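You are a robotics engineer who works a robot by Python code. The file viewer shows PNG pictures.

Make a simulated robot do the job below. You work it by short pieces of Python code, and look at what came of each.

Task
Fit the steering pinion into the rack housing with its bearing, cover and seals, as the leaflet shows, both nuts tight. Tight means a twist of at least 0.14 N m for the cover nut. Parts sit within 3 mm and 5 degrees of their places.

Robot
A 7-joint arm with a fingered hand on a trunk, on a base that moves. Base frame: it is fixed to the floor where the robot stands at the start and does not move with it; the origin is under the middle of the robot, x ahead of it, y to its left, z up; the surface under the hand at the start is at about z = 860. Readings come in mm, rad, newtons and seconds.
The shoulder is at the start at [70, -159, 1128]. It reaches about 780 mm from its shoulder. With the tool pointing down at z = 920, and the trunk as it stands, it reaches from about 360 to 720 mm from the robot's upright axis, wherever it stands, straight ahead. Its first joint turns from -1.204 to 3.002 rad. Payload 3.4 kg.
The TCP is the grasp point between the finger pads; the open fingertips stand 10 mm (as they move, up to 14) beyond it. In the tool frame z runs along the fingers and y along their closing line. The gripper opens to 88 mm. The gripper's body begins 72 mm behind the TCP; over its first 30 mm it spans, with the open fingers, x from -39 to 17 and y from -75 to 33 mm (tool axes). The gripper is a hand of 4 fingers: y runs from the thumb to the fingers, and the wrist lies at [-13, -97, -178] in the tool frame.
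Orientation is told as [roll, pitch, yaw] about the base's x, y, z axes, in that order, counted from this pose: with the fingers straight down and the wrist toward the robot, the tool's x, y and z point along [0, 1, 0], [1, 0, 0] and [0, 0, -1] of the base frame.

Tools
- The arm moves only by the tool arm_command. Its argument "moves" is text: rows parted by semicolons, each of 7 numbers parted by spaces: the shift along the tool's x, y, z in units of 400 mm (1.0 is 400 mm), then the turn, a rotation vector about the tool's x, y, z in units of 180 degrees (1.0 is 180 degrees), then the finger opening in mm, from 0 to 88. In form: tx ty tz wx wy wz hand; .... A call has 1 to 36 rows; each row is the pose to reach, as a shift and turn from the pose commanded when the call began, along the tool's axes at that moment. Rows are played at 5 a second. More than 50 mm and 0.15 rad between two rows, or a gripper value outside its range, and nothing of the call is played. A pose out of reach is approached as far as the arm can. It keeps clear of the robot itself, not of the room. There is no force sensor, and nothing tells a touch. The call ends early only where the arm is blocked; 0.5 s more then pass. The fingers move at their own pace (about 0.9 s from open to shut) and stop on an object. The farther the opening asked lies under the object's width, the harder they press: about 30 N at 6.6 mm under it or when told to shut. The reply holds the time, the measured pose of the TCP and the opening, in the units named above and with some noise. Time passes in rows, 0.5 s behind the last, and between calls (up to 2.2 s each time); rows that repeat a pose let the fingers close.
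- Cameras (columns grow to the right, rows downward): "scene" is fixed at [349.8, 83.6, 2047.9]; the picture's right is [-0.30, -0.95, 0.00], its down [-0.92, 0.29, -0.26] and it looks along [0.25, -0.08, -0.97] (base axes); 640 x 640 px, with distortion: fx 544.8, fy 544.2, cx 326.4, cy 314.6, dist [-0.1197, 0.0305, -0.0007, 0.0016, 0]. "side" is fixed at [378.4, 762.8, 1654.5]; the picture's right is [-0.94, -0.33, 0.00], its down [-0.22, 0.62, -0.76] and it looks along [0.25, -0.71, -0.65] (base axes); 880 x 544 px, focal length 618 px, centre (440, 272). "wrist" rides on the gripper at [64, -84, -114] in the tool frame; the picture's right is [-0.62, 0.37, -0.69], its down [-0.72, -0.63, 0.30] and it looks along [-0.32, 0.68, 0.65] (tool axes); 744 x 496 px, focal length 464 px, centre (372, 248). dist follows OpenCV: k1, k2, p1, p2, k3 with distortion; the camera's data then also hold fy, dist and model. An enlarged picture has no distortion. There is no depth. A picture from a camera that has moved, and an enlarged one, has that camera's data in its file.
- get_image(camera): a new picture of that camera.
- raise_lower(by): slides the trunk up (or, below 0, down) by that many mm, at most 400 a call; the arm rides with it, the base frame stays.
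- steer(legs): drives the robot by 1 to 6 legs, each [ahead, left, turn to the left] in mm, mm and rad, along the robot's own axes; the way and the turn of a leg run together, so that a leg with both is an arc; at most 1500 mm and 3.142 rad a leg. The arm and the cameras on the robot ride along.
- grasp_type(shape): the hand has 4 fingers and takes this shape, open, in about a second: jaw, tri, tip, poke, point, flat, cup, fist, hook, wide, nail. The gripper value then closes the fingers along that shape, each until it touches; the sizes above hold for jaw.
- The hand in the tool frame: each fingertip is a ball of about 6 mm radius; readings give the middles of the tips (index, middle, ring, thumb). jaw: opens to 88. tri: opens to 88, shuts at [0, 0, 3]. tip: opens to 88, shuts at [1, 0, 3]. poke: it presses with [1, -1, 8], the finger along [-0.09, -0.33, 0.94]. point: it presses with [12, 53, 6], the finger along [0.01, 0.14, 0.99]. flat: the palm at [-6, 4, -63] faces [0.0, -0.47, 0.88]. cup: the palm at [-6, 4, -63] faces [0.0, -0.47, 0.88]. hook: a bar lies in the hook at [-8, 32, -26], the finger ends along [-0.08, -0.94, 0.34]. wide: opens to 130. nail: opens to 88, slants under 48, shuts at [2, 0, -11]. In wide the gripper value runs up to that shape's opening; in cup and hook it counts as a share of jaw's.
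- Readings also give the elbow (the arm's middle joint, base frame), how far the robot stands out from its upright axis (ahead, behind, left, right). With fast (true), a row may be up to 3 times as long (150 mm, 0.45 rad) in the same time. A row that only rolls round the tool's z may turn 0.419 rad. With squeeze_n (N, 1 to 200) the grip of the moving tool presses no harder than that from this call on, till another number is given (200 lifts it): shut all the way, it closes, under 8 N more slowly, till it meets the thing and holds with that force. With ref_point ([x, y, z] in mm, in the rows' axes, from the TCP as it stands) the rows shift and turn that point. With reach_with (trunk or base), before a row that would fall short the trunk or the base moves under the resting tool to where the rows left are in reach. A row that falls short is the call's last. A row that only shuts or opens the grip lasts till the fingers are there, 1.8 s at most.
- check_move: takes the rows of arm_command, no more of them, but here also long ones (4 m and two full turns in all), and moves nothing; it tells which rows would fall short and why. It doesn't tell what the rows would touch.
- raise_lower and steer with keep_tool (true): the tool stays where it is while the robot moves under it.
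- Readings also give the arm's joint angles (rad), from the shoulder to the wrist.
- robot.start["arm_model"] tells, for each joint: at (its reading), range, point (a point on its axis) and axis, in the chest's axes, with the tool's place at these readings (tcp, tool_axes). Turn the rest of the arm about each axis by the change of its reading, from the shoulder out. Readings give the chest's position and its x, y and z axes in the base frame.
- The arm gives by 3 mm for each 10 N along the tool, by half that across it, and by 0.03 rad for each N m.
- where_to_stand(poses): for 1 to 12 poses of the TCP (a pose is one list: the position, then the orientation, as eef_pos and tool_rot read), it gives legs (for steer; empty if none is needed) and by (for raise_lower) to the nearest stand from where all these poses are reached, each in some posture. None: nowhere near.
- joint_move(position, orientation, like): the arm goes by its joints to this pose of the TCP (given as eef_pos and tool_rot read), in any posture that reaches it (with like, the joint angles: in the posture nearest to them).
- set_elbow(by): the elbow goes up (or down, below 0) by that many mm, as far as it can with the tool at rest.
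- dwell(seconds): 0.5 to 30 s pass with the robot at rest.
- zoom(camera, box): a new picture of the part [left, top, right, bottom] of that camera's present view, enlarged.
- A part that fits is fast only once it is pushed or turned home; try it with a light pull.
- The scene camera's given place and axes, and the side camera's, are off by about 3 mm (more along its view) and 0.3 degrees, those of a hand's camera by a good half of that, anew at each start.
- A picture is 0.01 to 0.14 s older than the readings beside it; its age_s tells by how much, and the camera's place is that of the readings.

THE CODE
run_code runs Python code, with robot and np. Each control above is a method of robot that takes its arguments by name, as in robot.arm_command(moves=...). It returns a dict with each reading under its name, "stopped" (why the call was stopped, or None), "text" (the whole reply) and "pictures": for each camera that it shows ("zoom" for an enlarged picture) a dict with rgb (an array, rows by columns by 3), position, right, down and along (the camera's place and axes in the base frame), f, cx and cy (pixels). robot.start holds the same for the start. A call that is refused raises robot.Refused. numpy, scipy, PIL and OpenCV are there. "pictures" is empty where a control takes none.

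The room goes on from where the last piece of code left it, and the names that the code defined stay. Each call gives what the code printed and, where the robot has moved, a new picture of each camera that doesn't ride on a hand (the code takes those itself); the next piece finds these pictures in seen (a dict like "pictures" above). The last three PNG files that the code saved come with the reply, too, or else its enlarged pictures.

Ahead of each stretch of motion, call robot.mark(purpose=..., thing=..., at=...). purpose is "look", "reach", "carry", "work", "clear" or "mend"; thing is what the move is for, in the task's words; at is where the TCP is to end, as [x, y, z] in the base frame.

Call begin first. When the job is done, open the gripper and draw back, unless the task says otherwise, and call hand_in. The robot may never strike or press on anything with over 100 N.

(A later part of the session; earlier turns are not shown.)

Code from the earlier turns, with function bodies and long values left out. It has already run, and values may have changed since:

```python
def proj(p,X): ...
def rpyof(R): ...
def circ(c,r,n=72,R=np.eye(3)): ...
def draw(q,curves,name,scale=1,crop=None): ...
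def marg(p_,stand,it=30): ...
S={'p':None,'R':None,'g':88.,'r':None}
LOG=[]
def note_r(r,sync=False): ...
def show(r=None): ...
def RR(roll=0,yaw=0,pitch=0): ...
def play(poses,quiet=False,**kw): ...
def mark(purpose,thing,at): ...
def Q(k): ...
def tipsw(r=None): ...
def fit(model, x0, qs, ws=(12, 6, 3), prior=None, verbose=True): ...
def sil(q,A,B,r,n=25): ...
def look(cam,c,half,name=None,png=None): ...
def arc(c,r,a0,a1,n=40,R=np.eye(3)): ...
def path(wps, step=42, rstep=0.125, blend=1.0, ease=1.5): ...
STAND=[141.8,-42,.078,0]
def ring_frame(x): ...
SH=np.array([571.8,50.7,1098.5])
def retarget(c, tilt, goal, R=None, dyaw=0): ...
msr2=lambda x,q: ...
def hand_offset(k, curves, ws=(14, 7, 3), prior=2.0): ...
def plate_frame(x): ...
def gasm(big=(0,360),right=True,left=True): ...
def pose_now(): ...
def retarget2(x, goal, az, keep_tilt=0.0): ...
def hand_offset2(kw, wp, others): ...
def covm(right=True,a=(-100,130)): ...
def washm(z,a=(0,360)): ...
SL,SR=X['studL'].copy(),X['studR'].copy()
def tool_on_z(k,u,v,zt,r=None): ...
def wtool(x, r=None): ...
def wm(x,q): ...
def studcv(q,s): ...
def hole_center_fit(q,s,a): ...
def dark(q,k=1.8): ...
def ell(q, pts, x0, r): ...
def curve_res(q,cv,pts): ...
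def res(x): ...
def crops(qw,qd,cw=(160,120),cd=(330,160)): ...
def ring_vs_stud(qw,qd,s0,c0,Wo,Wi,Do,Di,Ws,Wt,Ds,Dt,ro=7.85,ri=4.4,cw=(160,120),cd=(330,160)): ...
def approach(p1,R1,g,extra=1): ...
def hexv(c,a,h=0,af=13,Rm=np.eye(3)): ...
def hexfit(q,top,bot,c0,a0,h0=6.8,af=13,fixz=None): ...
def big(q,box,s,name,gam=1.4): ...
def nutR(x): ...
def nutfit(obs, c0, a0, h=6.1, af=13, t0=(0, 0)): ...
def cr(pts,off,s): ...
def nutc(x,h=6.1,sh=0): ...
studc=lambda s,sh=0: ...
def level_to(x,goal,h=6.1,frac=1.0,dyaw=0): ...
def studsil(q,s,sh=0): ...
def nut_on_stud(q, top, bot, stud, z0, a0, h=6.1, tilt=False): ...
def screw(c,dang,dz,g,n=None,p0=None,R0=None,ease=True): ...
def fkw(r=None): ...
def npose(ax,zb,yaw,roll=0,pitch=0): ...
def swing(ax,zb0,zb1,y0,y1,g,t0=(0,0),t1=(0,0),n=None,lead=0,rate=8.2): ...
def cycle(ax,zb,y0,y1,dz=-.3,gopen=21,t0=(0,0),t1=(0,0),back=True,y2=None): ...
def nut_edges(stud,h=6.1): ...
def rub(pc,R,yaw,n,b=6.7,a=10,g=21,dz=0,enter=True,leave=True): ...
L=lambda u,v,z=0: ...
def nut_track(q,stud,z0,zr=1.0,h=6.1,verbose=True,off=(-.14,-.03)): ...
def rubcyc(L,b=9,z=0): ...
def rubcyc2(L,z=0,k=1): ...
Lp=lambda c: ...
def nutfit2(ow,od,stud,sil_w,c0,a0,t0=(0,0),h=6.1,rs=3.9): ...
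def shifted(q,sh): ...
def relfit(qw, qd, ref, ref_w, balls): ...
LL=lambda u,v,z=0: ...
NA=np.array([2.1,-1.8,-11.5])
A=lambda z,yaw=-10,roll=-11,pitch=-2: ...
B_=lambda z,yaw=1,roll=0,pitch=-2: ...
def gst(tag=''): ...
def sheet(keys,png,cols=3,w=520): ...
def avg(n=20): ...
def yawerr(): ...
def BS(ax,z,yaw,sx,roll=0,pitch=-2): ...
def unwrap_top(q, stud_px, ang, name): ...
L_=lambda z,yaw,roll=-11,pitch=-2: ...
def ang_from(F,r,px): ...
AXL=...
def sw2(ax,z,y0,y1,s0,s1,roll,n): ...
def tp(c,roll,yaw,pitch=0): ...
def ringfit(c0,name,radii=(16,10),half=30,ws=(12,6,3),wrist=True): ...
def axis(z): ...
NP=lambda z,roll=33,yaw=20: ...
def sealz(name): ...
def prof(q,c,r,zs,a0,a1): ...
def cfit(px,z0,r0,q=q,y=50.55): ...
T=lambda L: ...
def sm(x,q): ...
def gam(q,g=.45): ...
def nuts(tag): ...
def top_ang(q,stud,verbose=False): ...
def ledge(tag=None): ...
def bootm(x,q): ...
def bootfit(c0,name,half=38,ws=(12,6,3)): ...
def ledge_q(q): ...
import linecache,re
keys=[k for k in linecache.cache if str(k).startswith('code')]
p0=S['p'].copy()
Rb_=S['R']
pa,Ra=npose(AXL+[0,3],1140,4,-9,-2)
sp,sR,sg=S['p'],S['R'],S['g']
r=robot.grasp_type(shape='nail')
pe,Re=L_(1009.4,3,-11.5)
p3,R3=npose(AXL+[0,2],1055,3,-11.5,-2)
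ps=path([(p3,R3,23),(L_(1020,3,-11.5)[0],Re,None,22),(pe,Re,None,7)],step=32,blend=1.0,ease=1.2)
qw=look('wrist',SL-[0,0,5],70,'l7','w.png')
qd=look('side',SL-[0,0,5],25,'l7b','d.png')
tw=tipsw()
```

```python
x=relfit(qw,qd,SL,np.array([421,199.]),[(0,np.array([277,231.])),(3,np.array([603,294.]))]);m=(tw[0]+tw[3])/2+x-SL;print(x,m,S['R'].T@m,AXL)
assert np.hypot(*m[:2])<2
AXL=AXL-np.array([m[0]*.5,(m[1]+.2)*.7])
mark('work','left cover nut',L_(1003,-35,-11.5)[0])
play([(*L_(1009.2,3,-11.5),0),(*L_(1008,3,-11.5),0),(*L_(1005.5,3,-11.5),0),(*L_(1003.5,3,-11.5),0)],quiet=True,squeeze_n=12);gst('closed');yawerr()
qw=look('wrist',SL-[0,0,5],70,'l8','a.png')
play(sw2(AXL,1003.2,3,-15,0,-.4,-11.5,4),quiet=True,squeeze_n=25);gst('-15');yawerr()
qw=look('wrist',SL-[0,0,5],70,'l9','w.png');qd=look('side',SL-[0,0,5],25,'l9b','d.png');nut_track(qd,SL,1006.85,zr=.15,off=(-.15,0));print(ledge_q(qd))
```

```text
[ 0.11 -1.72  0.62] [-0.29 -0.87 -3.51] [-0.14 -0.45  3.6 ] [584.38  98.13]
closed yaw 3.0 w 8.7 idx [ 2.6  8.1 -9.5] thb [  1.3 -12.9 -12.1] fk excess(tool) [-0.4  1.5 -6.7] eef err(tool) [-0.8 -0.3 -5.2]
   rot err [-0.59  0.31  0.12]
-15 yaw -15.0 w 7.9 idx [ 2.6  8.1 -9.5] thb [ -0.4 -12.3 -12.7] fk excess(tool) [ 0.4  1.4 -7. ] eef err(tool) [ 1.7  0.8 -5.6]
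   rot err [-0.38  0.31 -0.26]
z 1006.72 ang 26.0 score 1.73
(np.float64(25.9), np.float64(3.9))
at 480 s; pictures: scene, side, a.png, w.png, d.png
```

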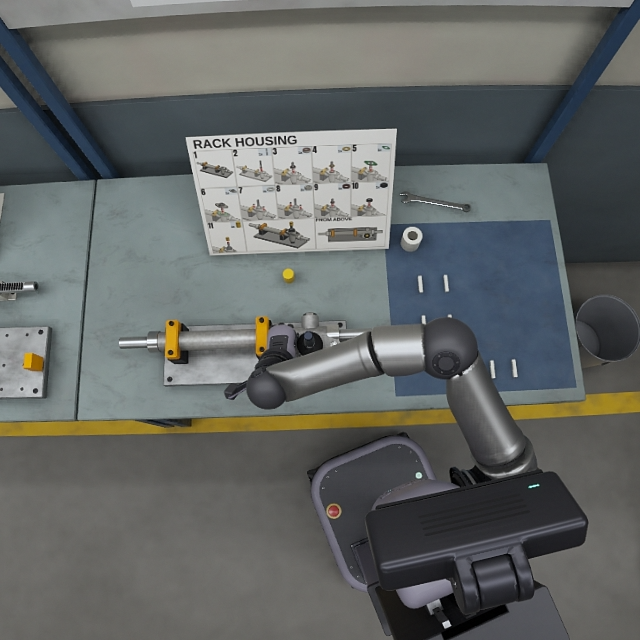

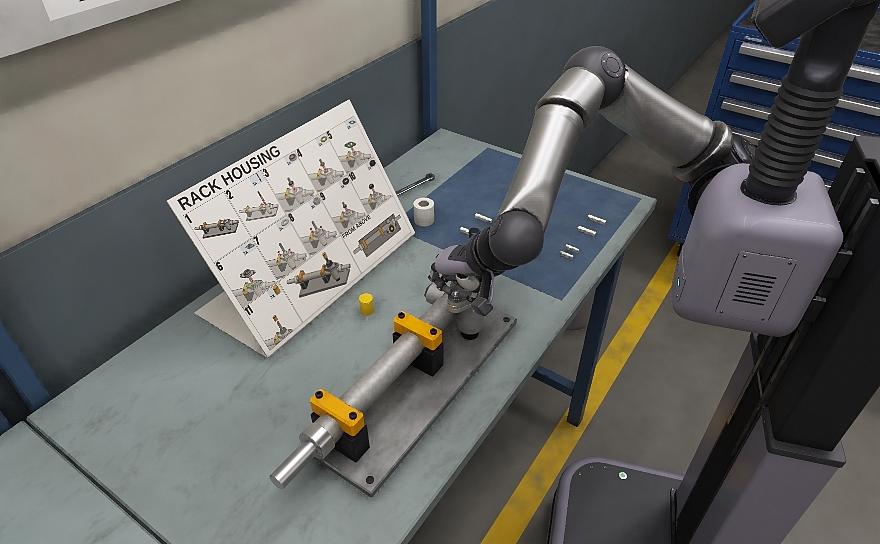

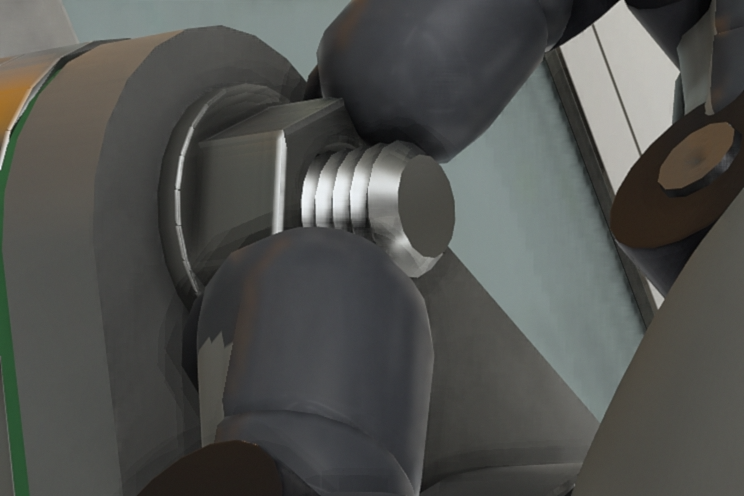

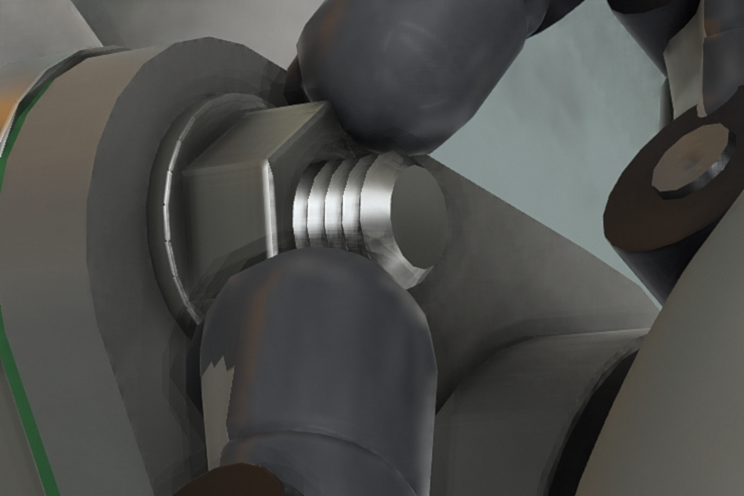

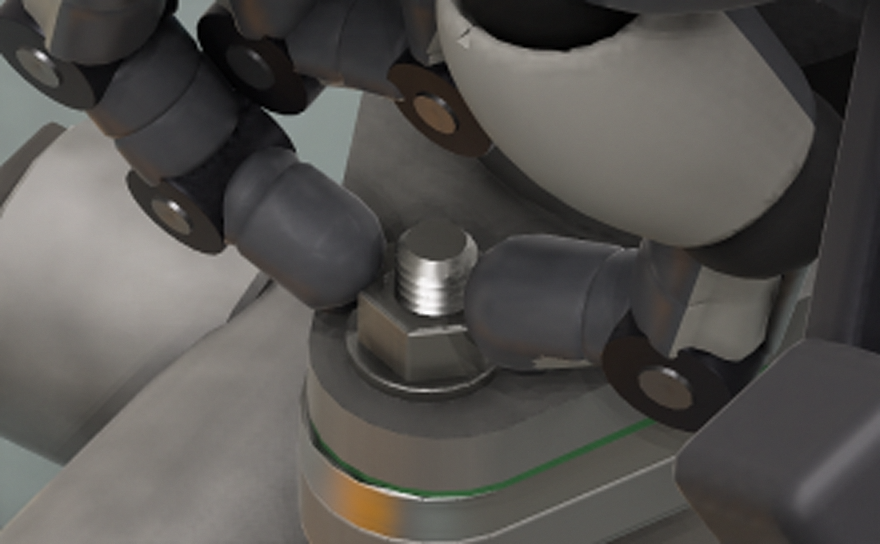

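```python
play(sw2(AXL,1003.4,-15,-28,-.4,-.5,-11.5,4),quiet=True);gst('-28');yawerr()
qw=look('wrist',SL-[0,0,5],70,'l10','w.png');qd=look('side',SL-[0,0,5],25,'l10b','d.png');print(ledge_q(qd))
```

```text
-28 yaw -28.0 w 7.8 idx [ 2.6  8.1 -9.5] thb [ -1.5 -13.  -11.4] fk excess(tool) [ 1.   1.3 -7.8] eef err(tool) [ 2.4  0.7 -5.6]
   rot err [-0.41  0.46 -0.57]
(np.float64(19.3), np.float64(8.4))
at 481 s; pictures: scene, side, w.png, d.png
```

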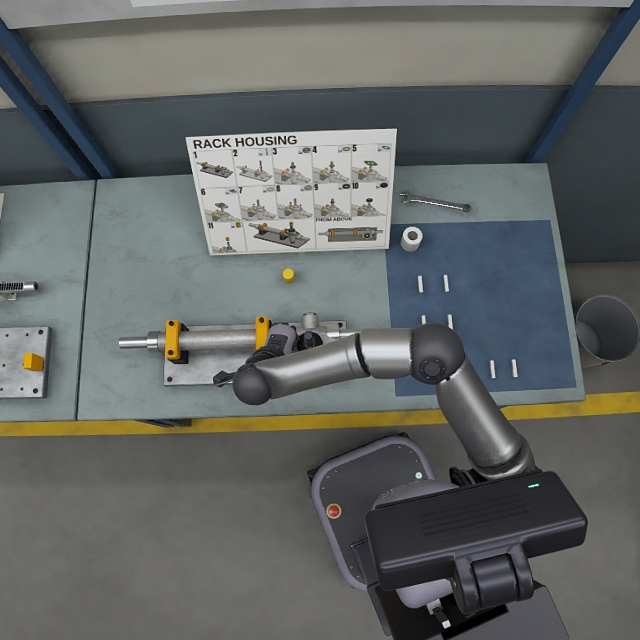

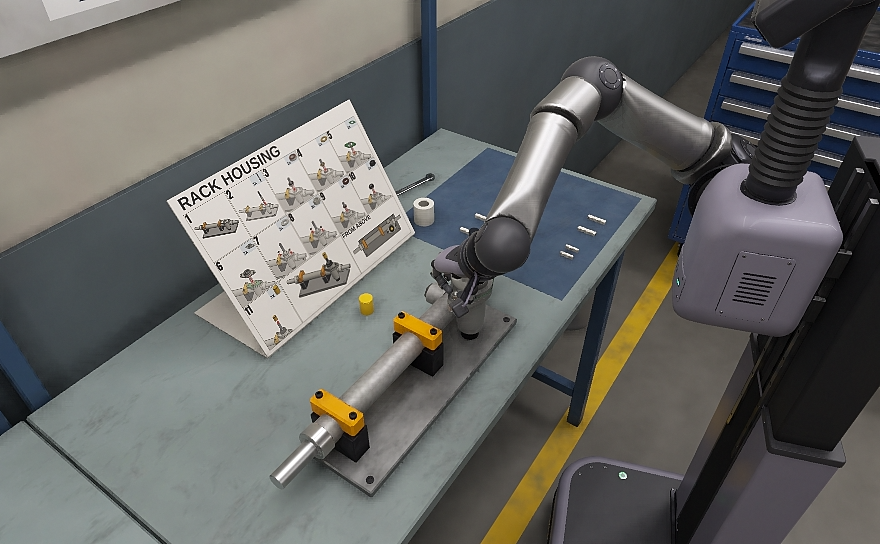

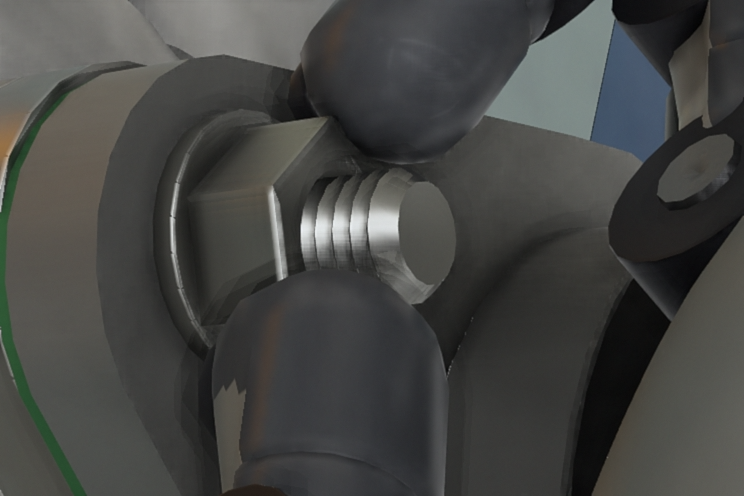

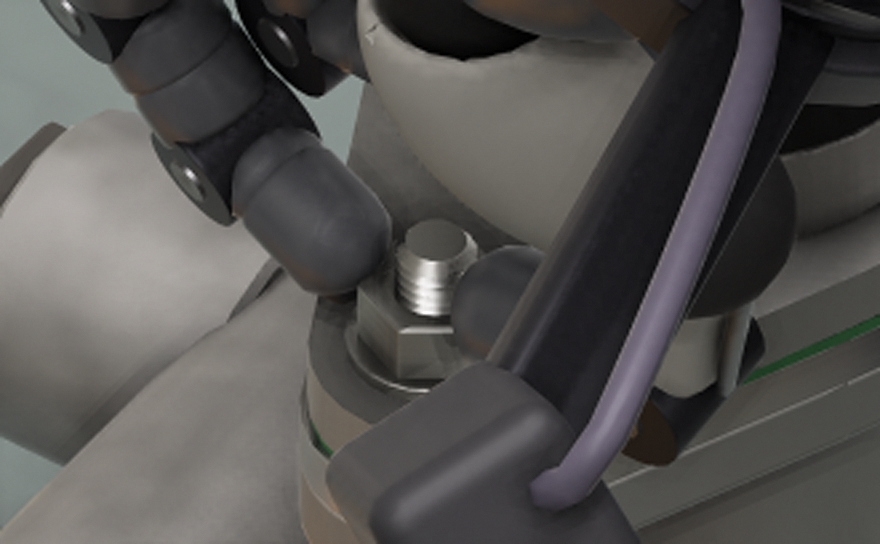

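```python
play(sw2(AXL,1003.4,-28,-40,-.5,-.3,-12,3),quiet=True);gst('-40');yawerr()
qw=look('wrist',SL-[0,0,5],70,'l11','w.png');qd=look('side',SL-[0,0,5],25,'l11b','d.png');print(ledge_q(qd))
```

```text
-40 yaw -40.0 w 8.0 idx [  3.5   9.1 -10.5] thb [ -2.2 -13.5 -11.2] fk excess(tool) [ 1.3  1.1 -7.9] eef err(tool) [ 2.4  0.3 -5.3]
   rot err [-0.39  0.59 -0.55]
(np.float64(11.9), np.float64(4.7))
at 482 s; pictures: scene, side, w.png, d.png
```

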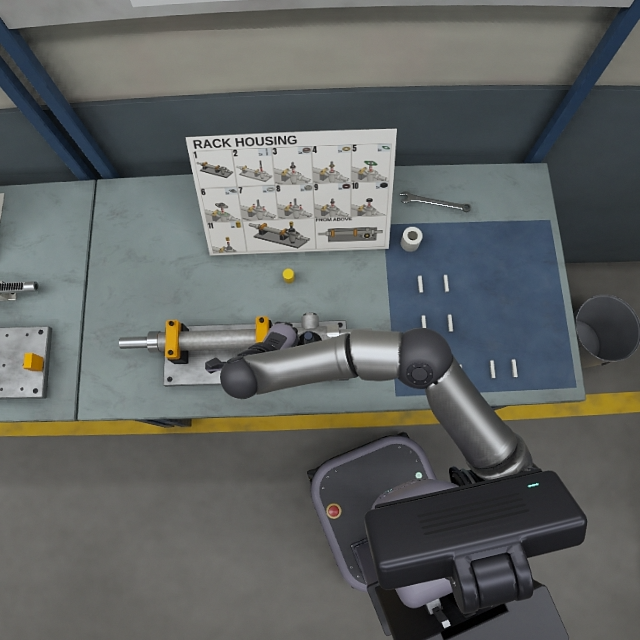

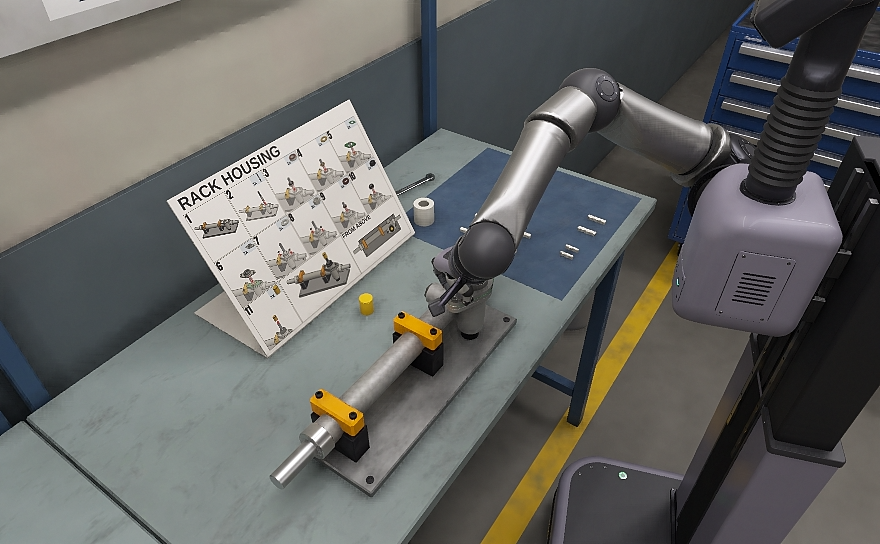

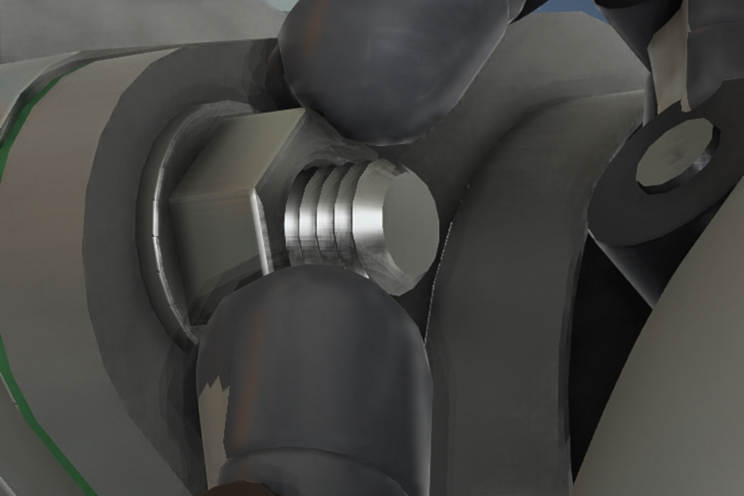

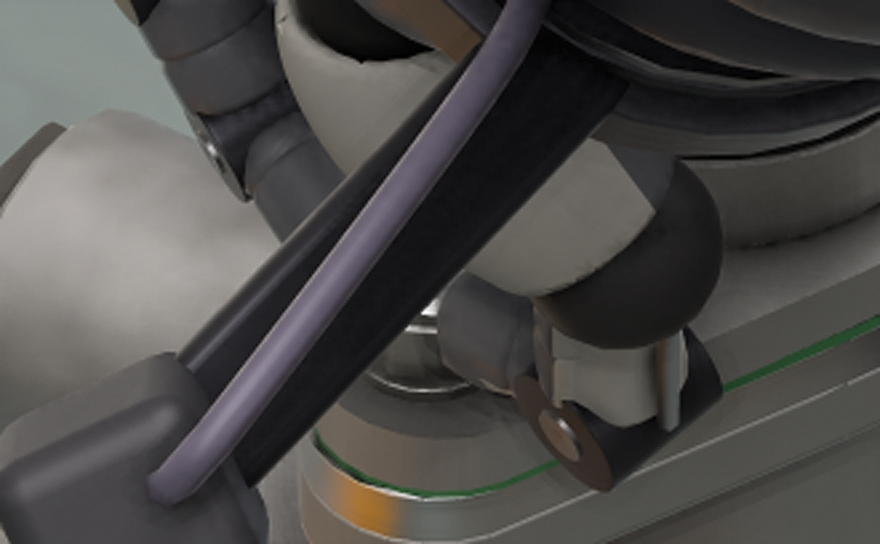

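```python
CAP=np.array([769.6,45.3,894.2]);Rc=RR(0,15);TC=np.array([0,.7,3.1])
pc=np.array([*CAP[:2],884.])-Rc@TC
print('margin',marg(np.r_[pc,rpyof(Rc)],STAND))
mark('clear','left cover nut',npose(AXL+[10,6],1075,-35,-12,-2)[0])
ps=[(*BS(AXL,1005,-40,-.3,-12),23),(*BS(AXL,1009,-40,0,-12),23),(*BS(AXL,1014,-40,0,-12),23),(*BS(AXL,1026,-39,1,-12),23)]
sp,sR,sg=S['p'],S['R'],S['g'];S['p'],S['R'],S['g']=ps[-1]
p2,R2=npose(AXL+[22,22],1062,-33,-12,-2)
ps+=path([(p2,R2,None),(np.array([720,95,1020.]),RR(-4,-5),None),(pc+[-4,3,85],Rc,None),(pc+[0,0,45],Rc,None,25)],step=40,blend=1.5,ease=1.5)
S['p'],S['R'],S['g']=sp,sR,sg
for p,R,g in ps: print(np.round(p+R@NA,1),np.round(np.degrees(rpyof(R)),1),g)
```

```text
margin 0.6104331660372403
[ 584.3   98.4 1005. ] [-12.  -2. -40.] 23
[ 584.5   98.6 1009. ] [-12.  -2. -40.] 23
[ 584.5   98.6 1014. ] [-12.  -2. -40.] 23
[ 585.2   99.4 1026. ] [-12.  -2. -39.] 23
[ 591.5  105.6 1036.6] [-12.   -2.  -37.2] 23.0
[ 610.9  116.8 1056. ] [-11.6  -1.8 -32. ] 23.0
[ 637.5  114.5 1053.5] [ -9.9  -1.1 -25.3] 23.0
[ 665.4  108.9 1045.9] [ -7.9  -0.5 -18.3] 23.0
[ 693.3  103.2 1038.2] [ -5.9  -0.1 -11.3] 23.0
[ 718.4   94.7 1028.3] [-3.9  0.1 -4.2] 23.0
[ 735.9   78.9 1012.5] [-2.4  0.2  2.9] 23.0
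[751.7  61.6 995.3] [-1.   0.1 10.1] 23.0
[762.6  50.  975.1] [-0.1  0.  14.6] 23.0
[765.8  47.3 952.2] [ 0.  0. 15.] 23.0
[766.6  46.7 943.6] [ 0.  0. 15.] 23
at 482 s; pictures: none, as the robot has not moved
```

```python
play(ps[:4],quiet=True) if False else None
mark('reach','yellow cap',pc)
play(ps,quiet=True,squeeze_n=30)
r=robot.grasp_type(shape='tri');S['g']=88;note_r(r);show()
nuts('z2');print(ledge_q(Q('z2L_side')))
qw=look('wrist',CAP-[0,0,10],90,'ca1');qs=look('scene',CAP,50,'ca1');qd=look('side',CAP+[0,0,15],55,'ca1');tw=tipsw()
cs=[circ(CAP,12.5),circ(CAP-[0,0,32],12.5),tw[0],tw[1],tw[3]]
draw(qw,cs,'w.png');draw(qd,cs,'d.png')
```

```text
t 486.2 pos [769.4  45.2 932.2] rpy deg [-0.29 -0.17 15.13] w 81.2 stopped None | err [0.48 0.08 0.1 ] [-0.23 -0.24  0.13]
   tips [[5.9, 47.8, 3.0], [-7.0, 44.5, 4.2], [-21.7, -7.1, -45.9], [1.3, -48.6, 2.5]] q [1.841, 0.229, 1.077, 1.255, 1.405, 0.829, -2.136]
z 1006.83 ang 14.5 score 2.62
z 1006.91 ang 29.0 score 2.33
(np.float64(13.9), np.float64(7.8))
at 486 s; pictures: scene, side, n.png, w.png, d.png
```

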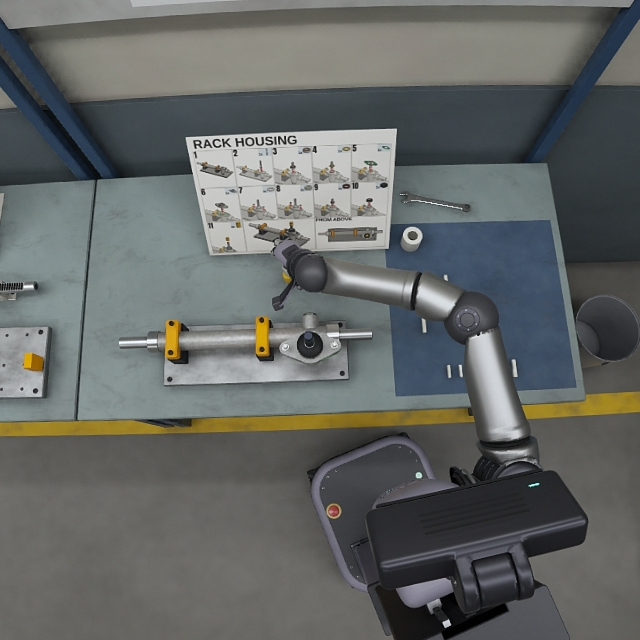

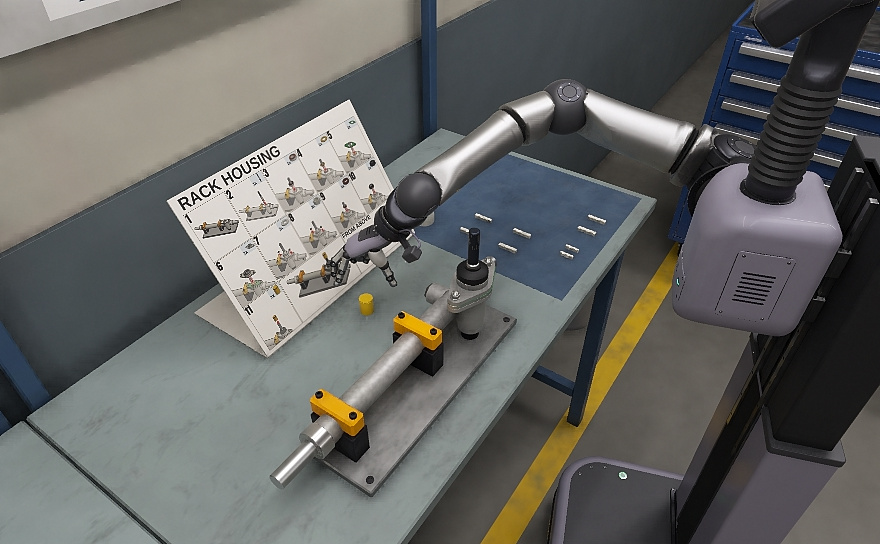

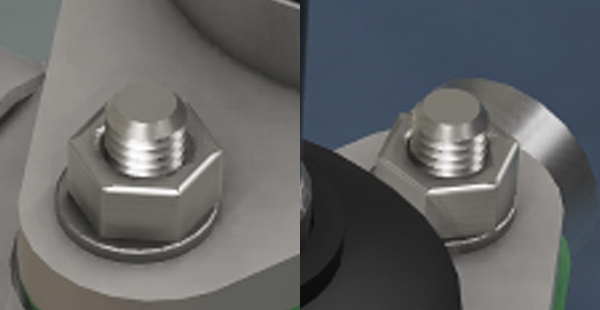

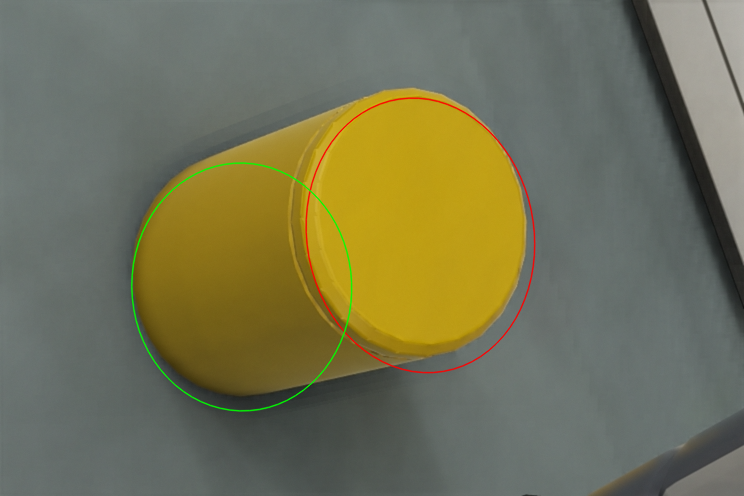

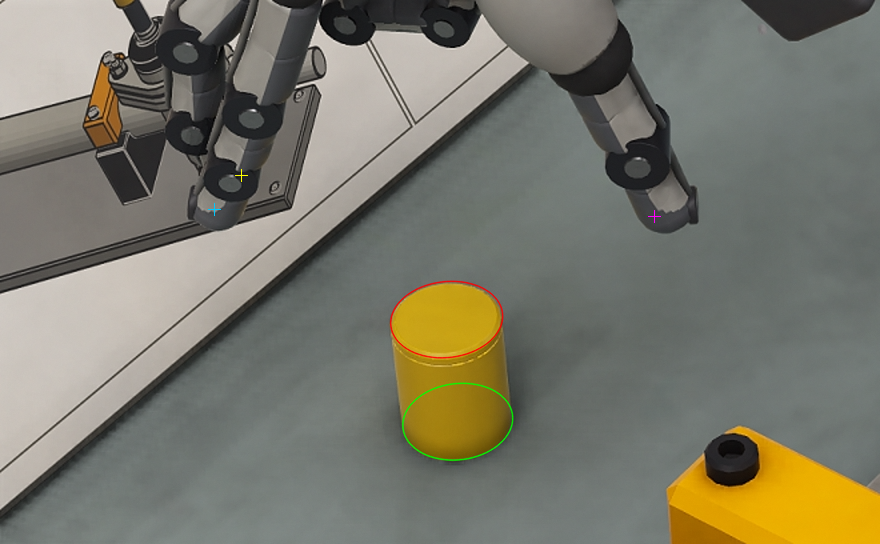

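```python
off2=hand_offset2('ca1_wrist',[(CAP-[0,0,.5],413,223)],[('ca1_side',0,218,207),('ca1_side',3,662,208)])
tr=np.array(S['r']['eef_pos'])+off2-S['p'];print('true-cmd',tr)
pc=np.array([*CAP[:2],883.5])-Rc@TC-tr
p0=S['p'].copy()
play([(p0+(pc-p0)*s*np.array([min(1/s,2.5),min(1/s,2.5),1]),Rc,46) for s in (.1,.25,.45,.7,.9,1)]+[(pc,Rc,0)],squeeze_n=8)
qw=look('wrist',CAP-[0,0,10],90,'ca2','w.png');qd=look('side',CAP-[0,0,10],35,'ca2');draw(qd,[circ(CAP,12.5),circ(CAP-[0,0,32],12.5)],'d.png')
```

```text
offset [-0.71 -0.96  1.44] [ 0.36 -0.14  0.4  -2.09 -1.77  0.83]
true-cmd [-0.23 -0.88  1.54]
t 489.6 pos [770.7  46.4 885. ] rpy deg [-0.29 -0.17 15.13] w 18.9 stopped None | err [ 1.54  0.41 -0.06] [-0.23 -0.24  0.13]
   tips [[8.1, 13.5, 2.8], [-7.4, 13.2, 3.2], [-20.4, -5.7, -48.3], [0.1, -18.5, 1.6]] q [1.763, 0.199, 1.028, 1.222, 1.33, 0.757, -2.07]
at 490 s; pictures: scene, side, w.png, d.png
```

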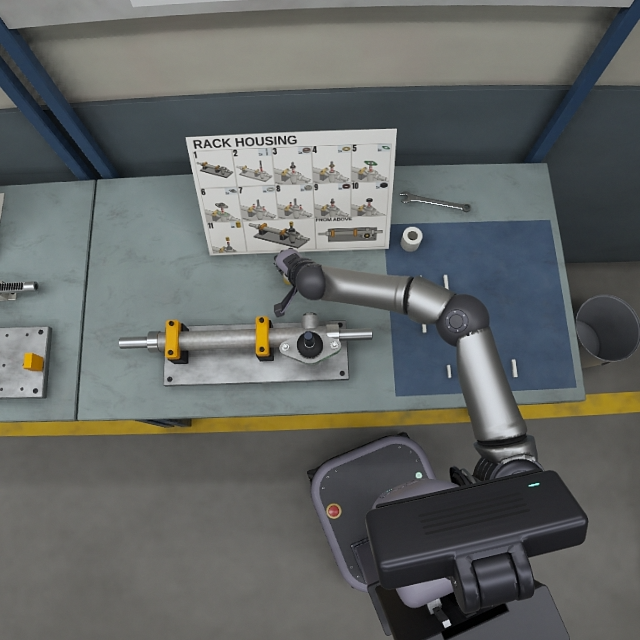

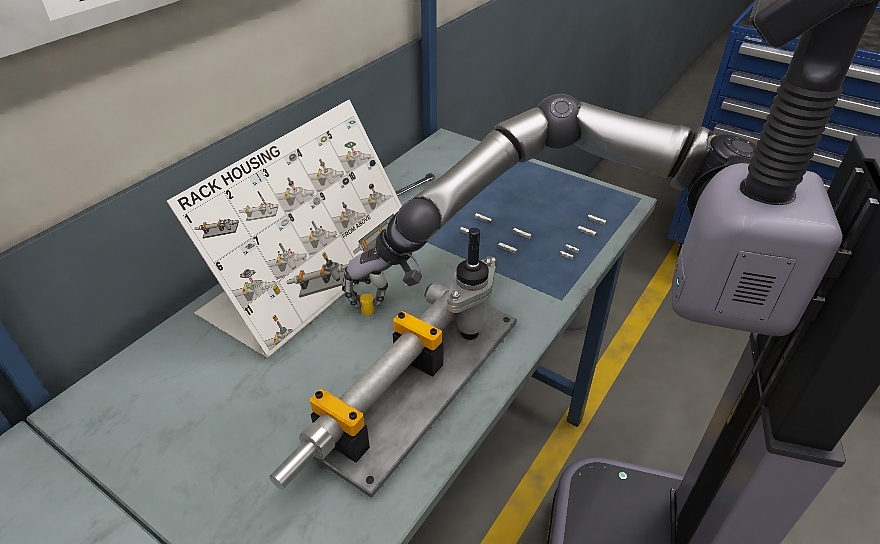

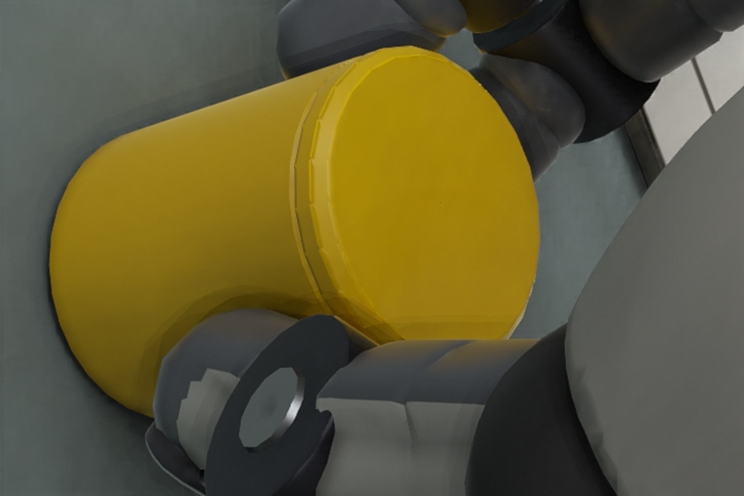

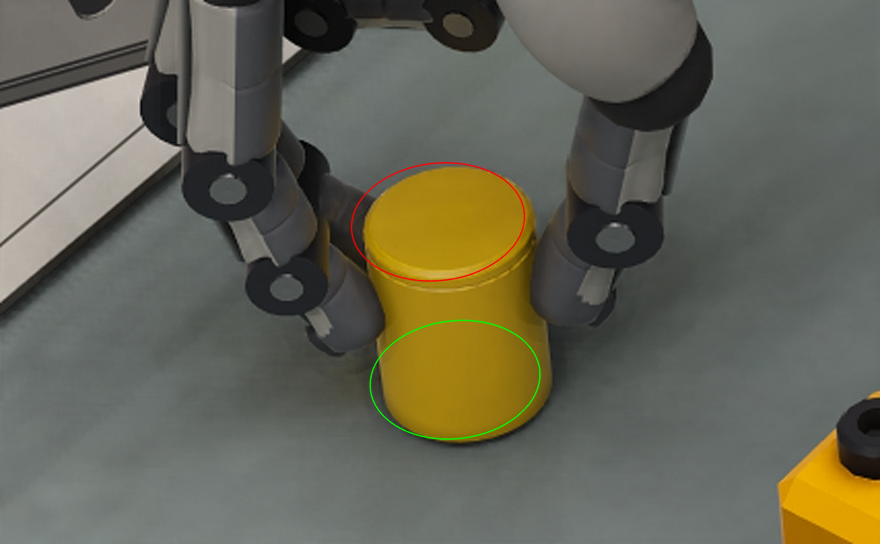

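```python
PART=np.array([.2,-1.2,-7.7]);ph=np.array([SH[0],SH[1],1138.5])-Rc@PART+[.4,1,.3]
mark('carry','yellow cap',ph-[0,0,38])
p0=S['p'].copy()
ps=path([(p0+[0,0,20],None,None,10),(np.array([735,47,1040.]),None,None),(ph+[45,0,20],None,None),(ph+[0,0,9],None,None,28),(ph,None,None,12)],step=42,blend=1.6,ease=1.5)
print(len(ps),[np.round(p).tolist() for p,R,g in ps[-6:]]);play(ps)
def capm(x,q):
    F=ring_frame(x);az=np.degrees(np.arctan2(*(q['position']-x[:3])[1::-1]));top=x[:3]-1.0*F[:,2];bot=x[:3]-31.5*F[:,2]
    return [arc(x[:3]-.4*F[:,2],12.2,az+110,az+250,30,F),arc(bot,12.5,az-70,az+70,30,F)]+sil(q,top-2*F[:,2],bot+F[:,2],12.5)
def capfit(c0,name,ws=(12,6,3),show_=True):
    qd=look('side',c0-[0,0,20],35,name);qs=look('scene',c0-[0,0,20],35,name);qw=look('wrist',c0-[0,0,20],110,name)
    x=fit(capm,np.r_[c0,0,0],[qd,qs],ws=ws,prior=[3,3,3,10,10]);draw(qd,capm(x,qd),'d.png');draw(qs,capm(x,qs),'a.png');draw(qw,capm(x,qw)+[circ(SH,7.5)],'w.png');return x
x=capfit(np.array([SH[0],SH[1],1138.5]),'ca3');print(x[:3]-31.5*ring_frame(x)[:,2]-SH)
```

```text
13 [[675.0, 49.0, 1097.0], [644.0, 51.0, 1127.0], [614.0, 52.0, 1145.0], [587.0, 52.0, 1143.0], [574.0, 52.0, 1135.0], [573.0, 52.0, 1131.0]]
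t 492.7 pos [ 572.1   51.  1130.9] rpy deg [ 0.17  0.06 15.07] w 18.3 stopped None | err [-1.31 -0.82 -0.2 ] [0.15 0.1  0.07]
   tips [[8.4, 12.9, 3.0], [-7.4, 13.2, 3.2], [-21.3, -3.9, -54.8], [1.0, -17.9, 3.0]] q [2.382, 0.443, 1.33, 1.913, 1.681, 1.251, -1.852]
fit [ 571.93   50.09 1138.38    2.14   -4.07] median px 0.5 inl [(85, 110), (41, 110)]
[-0.55  0.67  8.41]
at 493 s; pictures: scene, side, d.png, a.png, w.png
```

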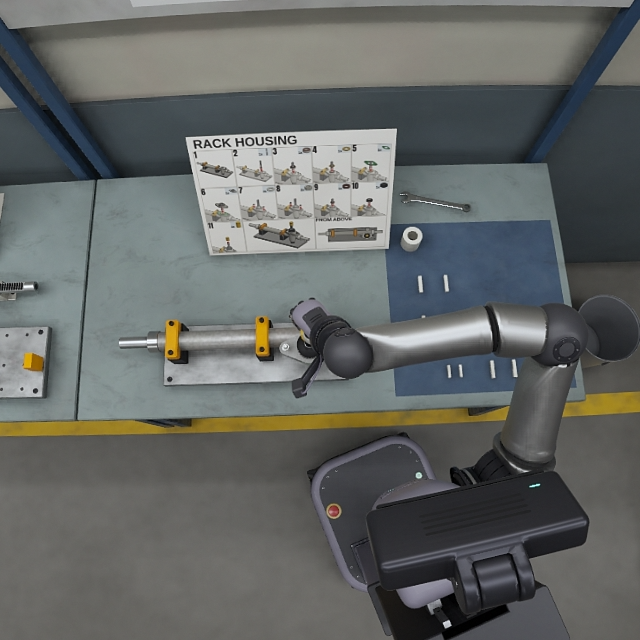

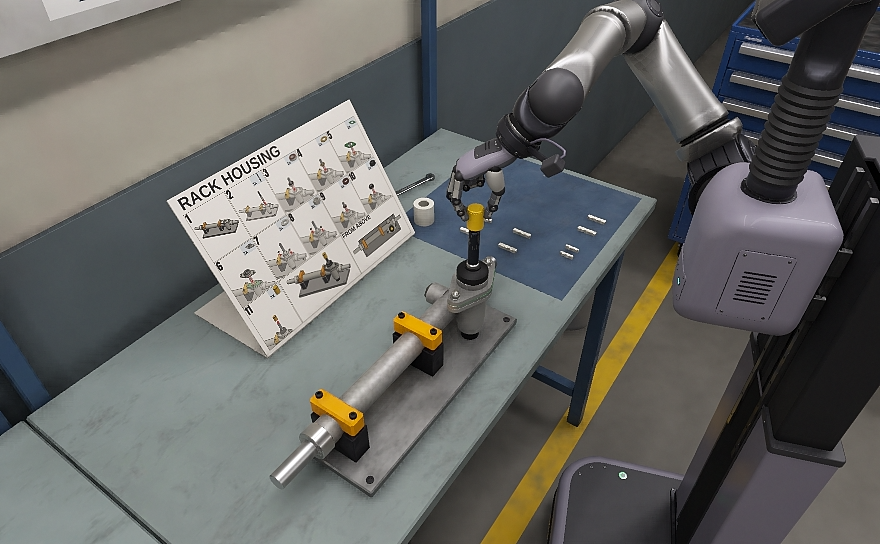

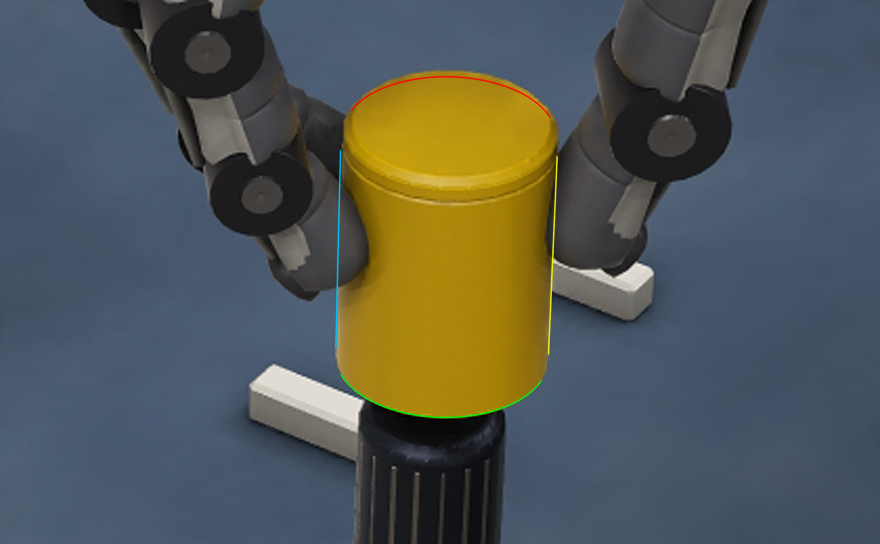

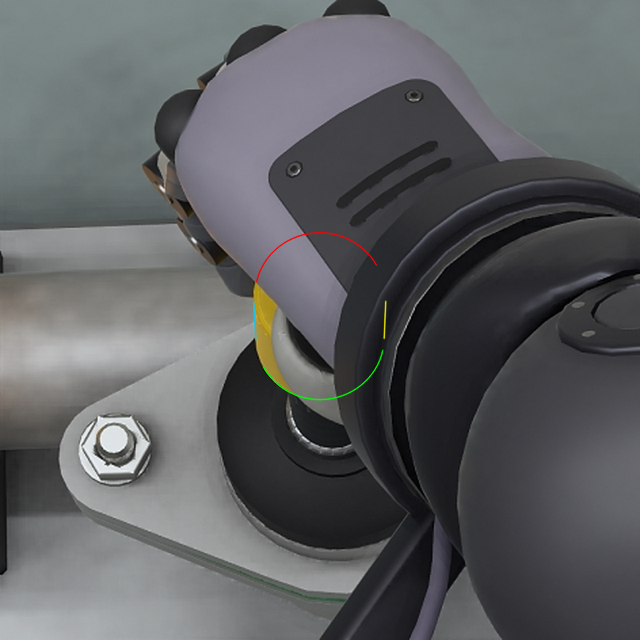

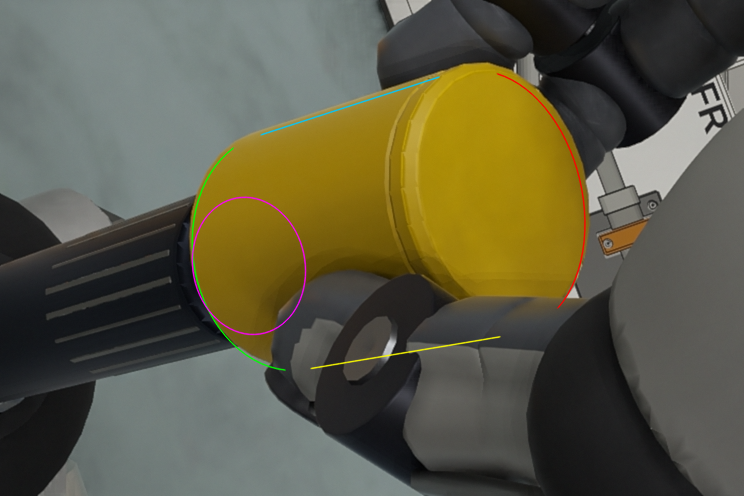

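```python
def capfit2(c0,name,ws=(12,6,3),ztop=1092):
    qd=look('side',c0-[0,0,20],35,name);qw=look('wrist',c0-[0,0,25],130,name)
    def m(x,q):
        F=ring_frame(x);o=x[5:8] if q is qw else np.zeros(3);c=x[:3]-o
        az=np.degrees(np.arctan2(*(q['position']-c)[1::-1]));bot=c-31.8*F[:,2];s=sil(q,c-3*F[:,2],bot+F[:,2],12.5)
        sh=sil(q,axis(ztop)-o,axis(ztop-22)-o,8.5)
        if q is qd: return [arc(c-.3*F[:,2],12.0,az+120,az+240,30,F),arc(bot,12.5,az-70,az+70,30,F),s[0][12:],s[1][12:]]+sh
        k=0 if proj(q,s[0])[:,1].mean()<proj(q,s[1])[:,1].mean() else 1
        return [arc(c-.3*F[:,2],12.0,az+130,az+230,30,F),arc(bot,12.5,az-60,az+50,30,F),s[k]]+sh
    x=fit(m,np.r_[c0,0,0,0,0,0],[qd,qw],ws=ws,prior=[3,3,3,6,6,.7,.7,.7]);draw(qd,m(x,qd),'d.png');draw(qw,m(x,qw),'w.png');return x
x=capfit2(np.array([571.3,50.5,1138.6]),'ca4');print(x[:3]-31.8*ring_frame(x)[:,2]-SH,x[:3]-SH)
```

```text
fit [ 571.75   50.   1138.97    1.1    -3.48    1.46   -1.08   -1.81] median px 0.54 inl [(108, 136), (135, 135)]
[-0.4   0.41  8.69] [-0.05 -0.7  40.47]
at 493 s; pictures: d.png, w.png
```

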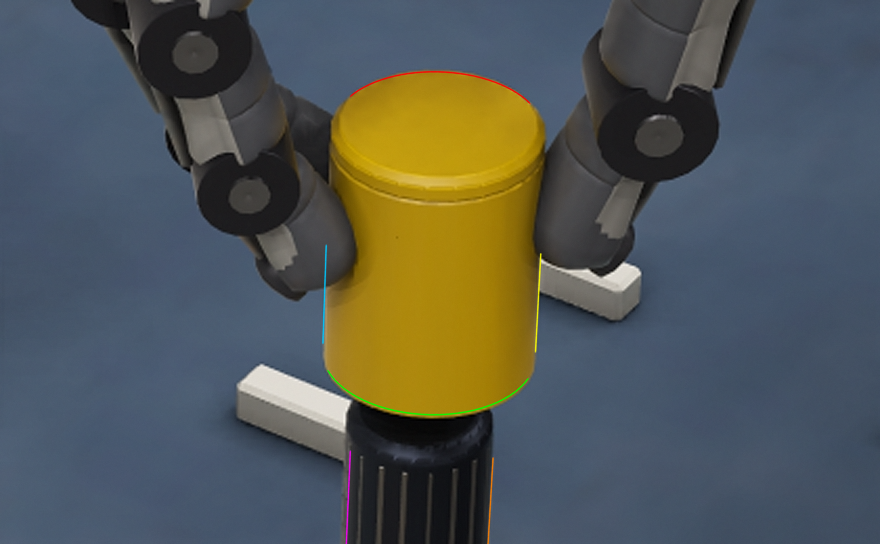

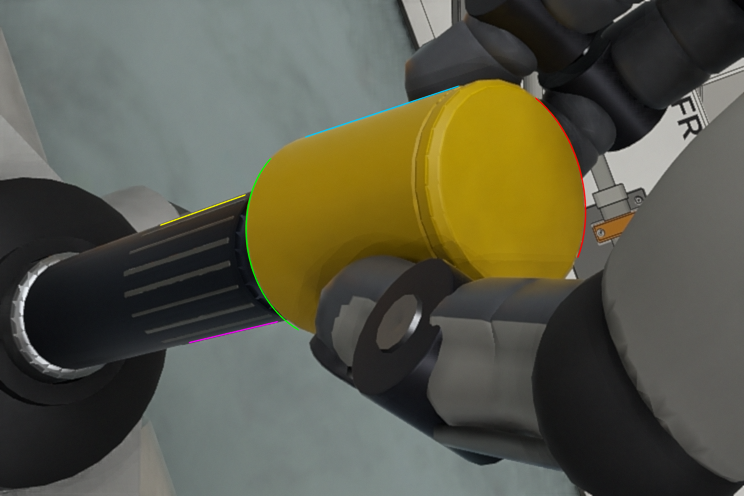

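```python
F=ring_frame(x);cb=x[:3]-31.8*F[:,2]
p1,R1=retarget(cb,x[3:5]*.8,np.array([SH[0]+.35,SH[1]+.1,cb[2]]))
print(p1-S['p'],np.degrees(rpyof(R1)))
play([(p1-[0,0,dz],R1,0) for dz in (2,6,9.5,13,19,26,32,35)],squeeze_n=8);print(fkw()[0]-S['p'])
x=capfit2(np.array([572.,50.7,1104]),'ca5',ztop=1066);print(x[:3]-SH)
```

```text
[ 0.55  0.35 -0.  ] [-1.67 -0.07 15.  ]
t 494.7 pos [ 573.4   51.5 1094.8] rpy deg [-1.55 -0.06 15.18] w 18.3 stopped None | err [-0.56 -0.67 -1.3 ] [0.12 0.05 0.18]
   tips [[8.4, 12.9, 3.0], [-7.4, 13.2, 3.2], [-21.3, -3.9, -54.8], [1.0, -17.9, 3.0]] q [2.353, 0.419, 1.278, 1.967, 1.604, 1.216, -1.782]
[-0.96 -0.87  0.46]
fit [ 572.58   50.67 1104.39    0.62    0.31    0.69   -0.92   -0.  ] median px 0.94 inl [(129, 136), (125, 135)]
[ 0.78 -0.03  5.89]
at 495 s; pictures: scene, side, d.png, w.png
```

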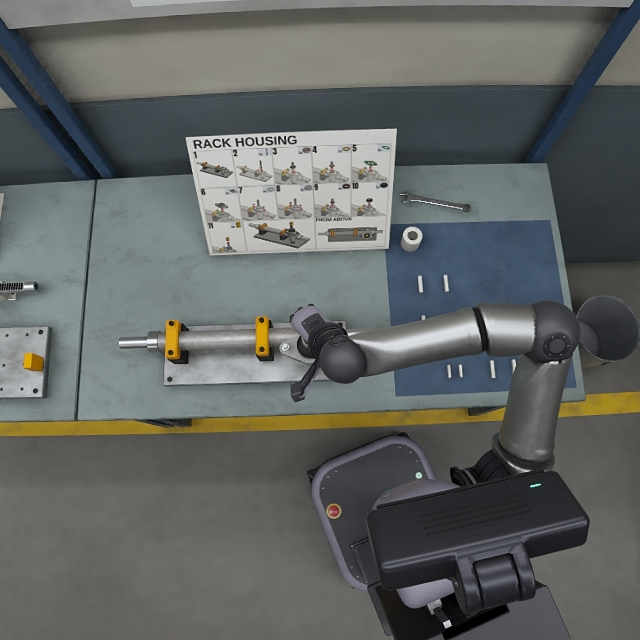

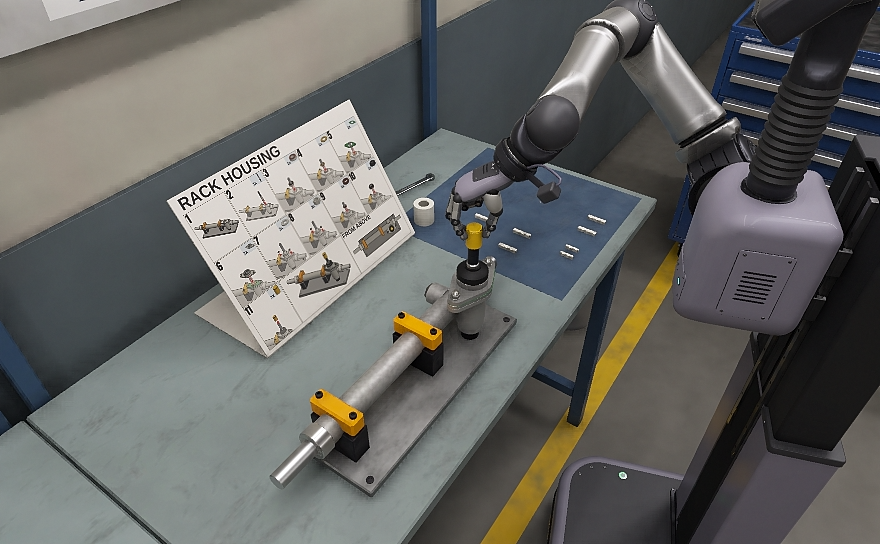

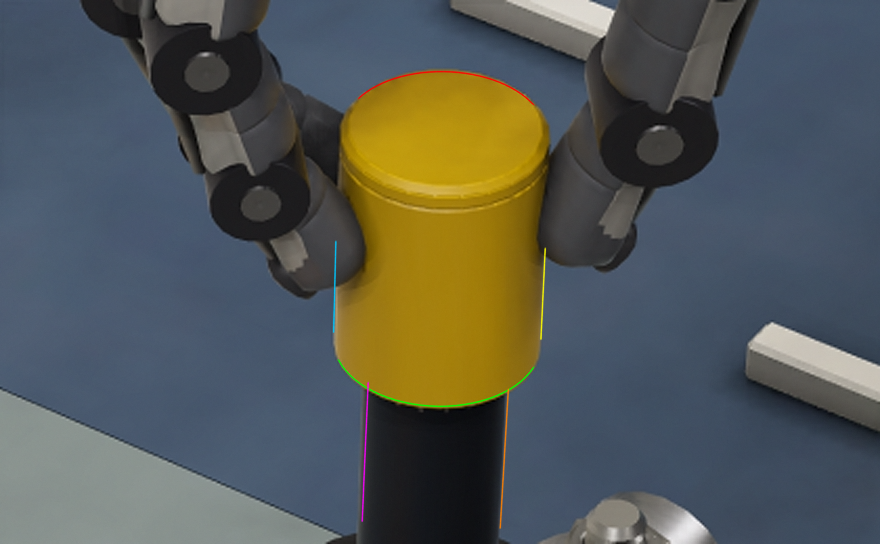

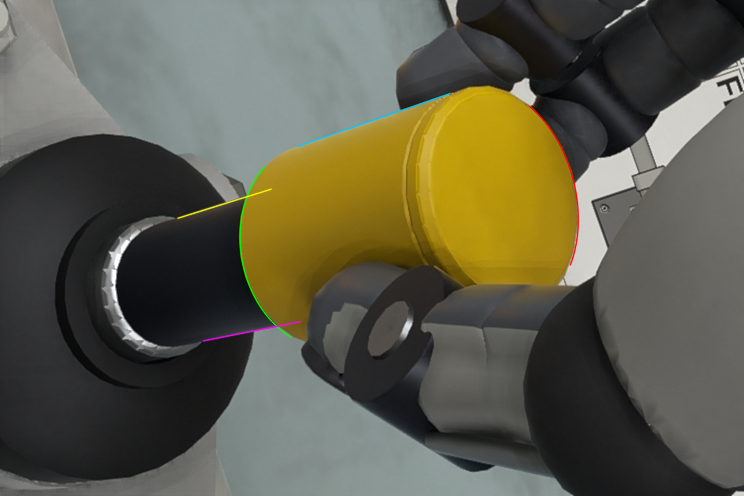

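```python
mark('work','yellow cap',S['p']-[0,0,9])
p1=S['p'].copy();R1=S['R']
play([(p1-[0,0,dz],R1,0) for dz in (1.5,4,6.5,9)],squeeze_n=16);print(fkw()[0]-S['p'])
x=capfit2(np.array([572.4,50.7,1101.5]),'ca6',ztop=1063);print(x[:3]-SH)
```

```text
t 495.8 pos [ 573.2   50.6 1091.3] rpy deg [-1.43 -0.29 15.07] w 16.2 stopped None | err [-0.76 -1.57  4.2 ] [ 0.29 -0.14  0.07]
   tips [[7.8, 11.8, 3.1], [-7.4, 12.1, 3.1], [-21.3, -3.9, -54.8], [0.2, -16.3, 2.2]] q [2.346, 0.419, 1.269, 1.976, 1.588, 1.206, -1.77]
[-0.05 -0.98  3.93]
fit [ 572.81   50.25 1100.65    0.51   -0.04    0.97   -0.23   -1.36] median px 0.87 inl [(124, 136), (124, 135)]
[ 1.01 -0.45  2.15]
at 496 s; pictures: scene, side, d.png, w.png
```

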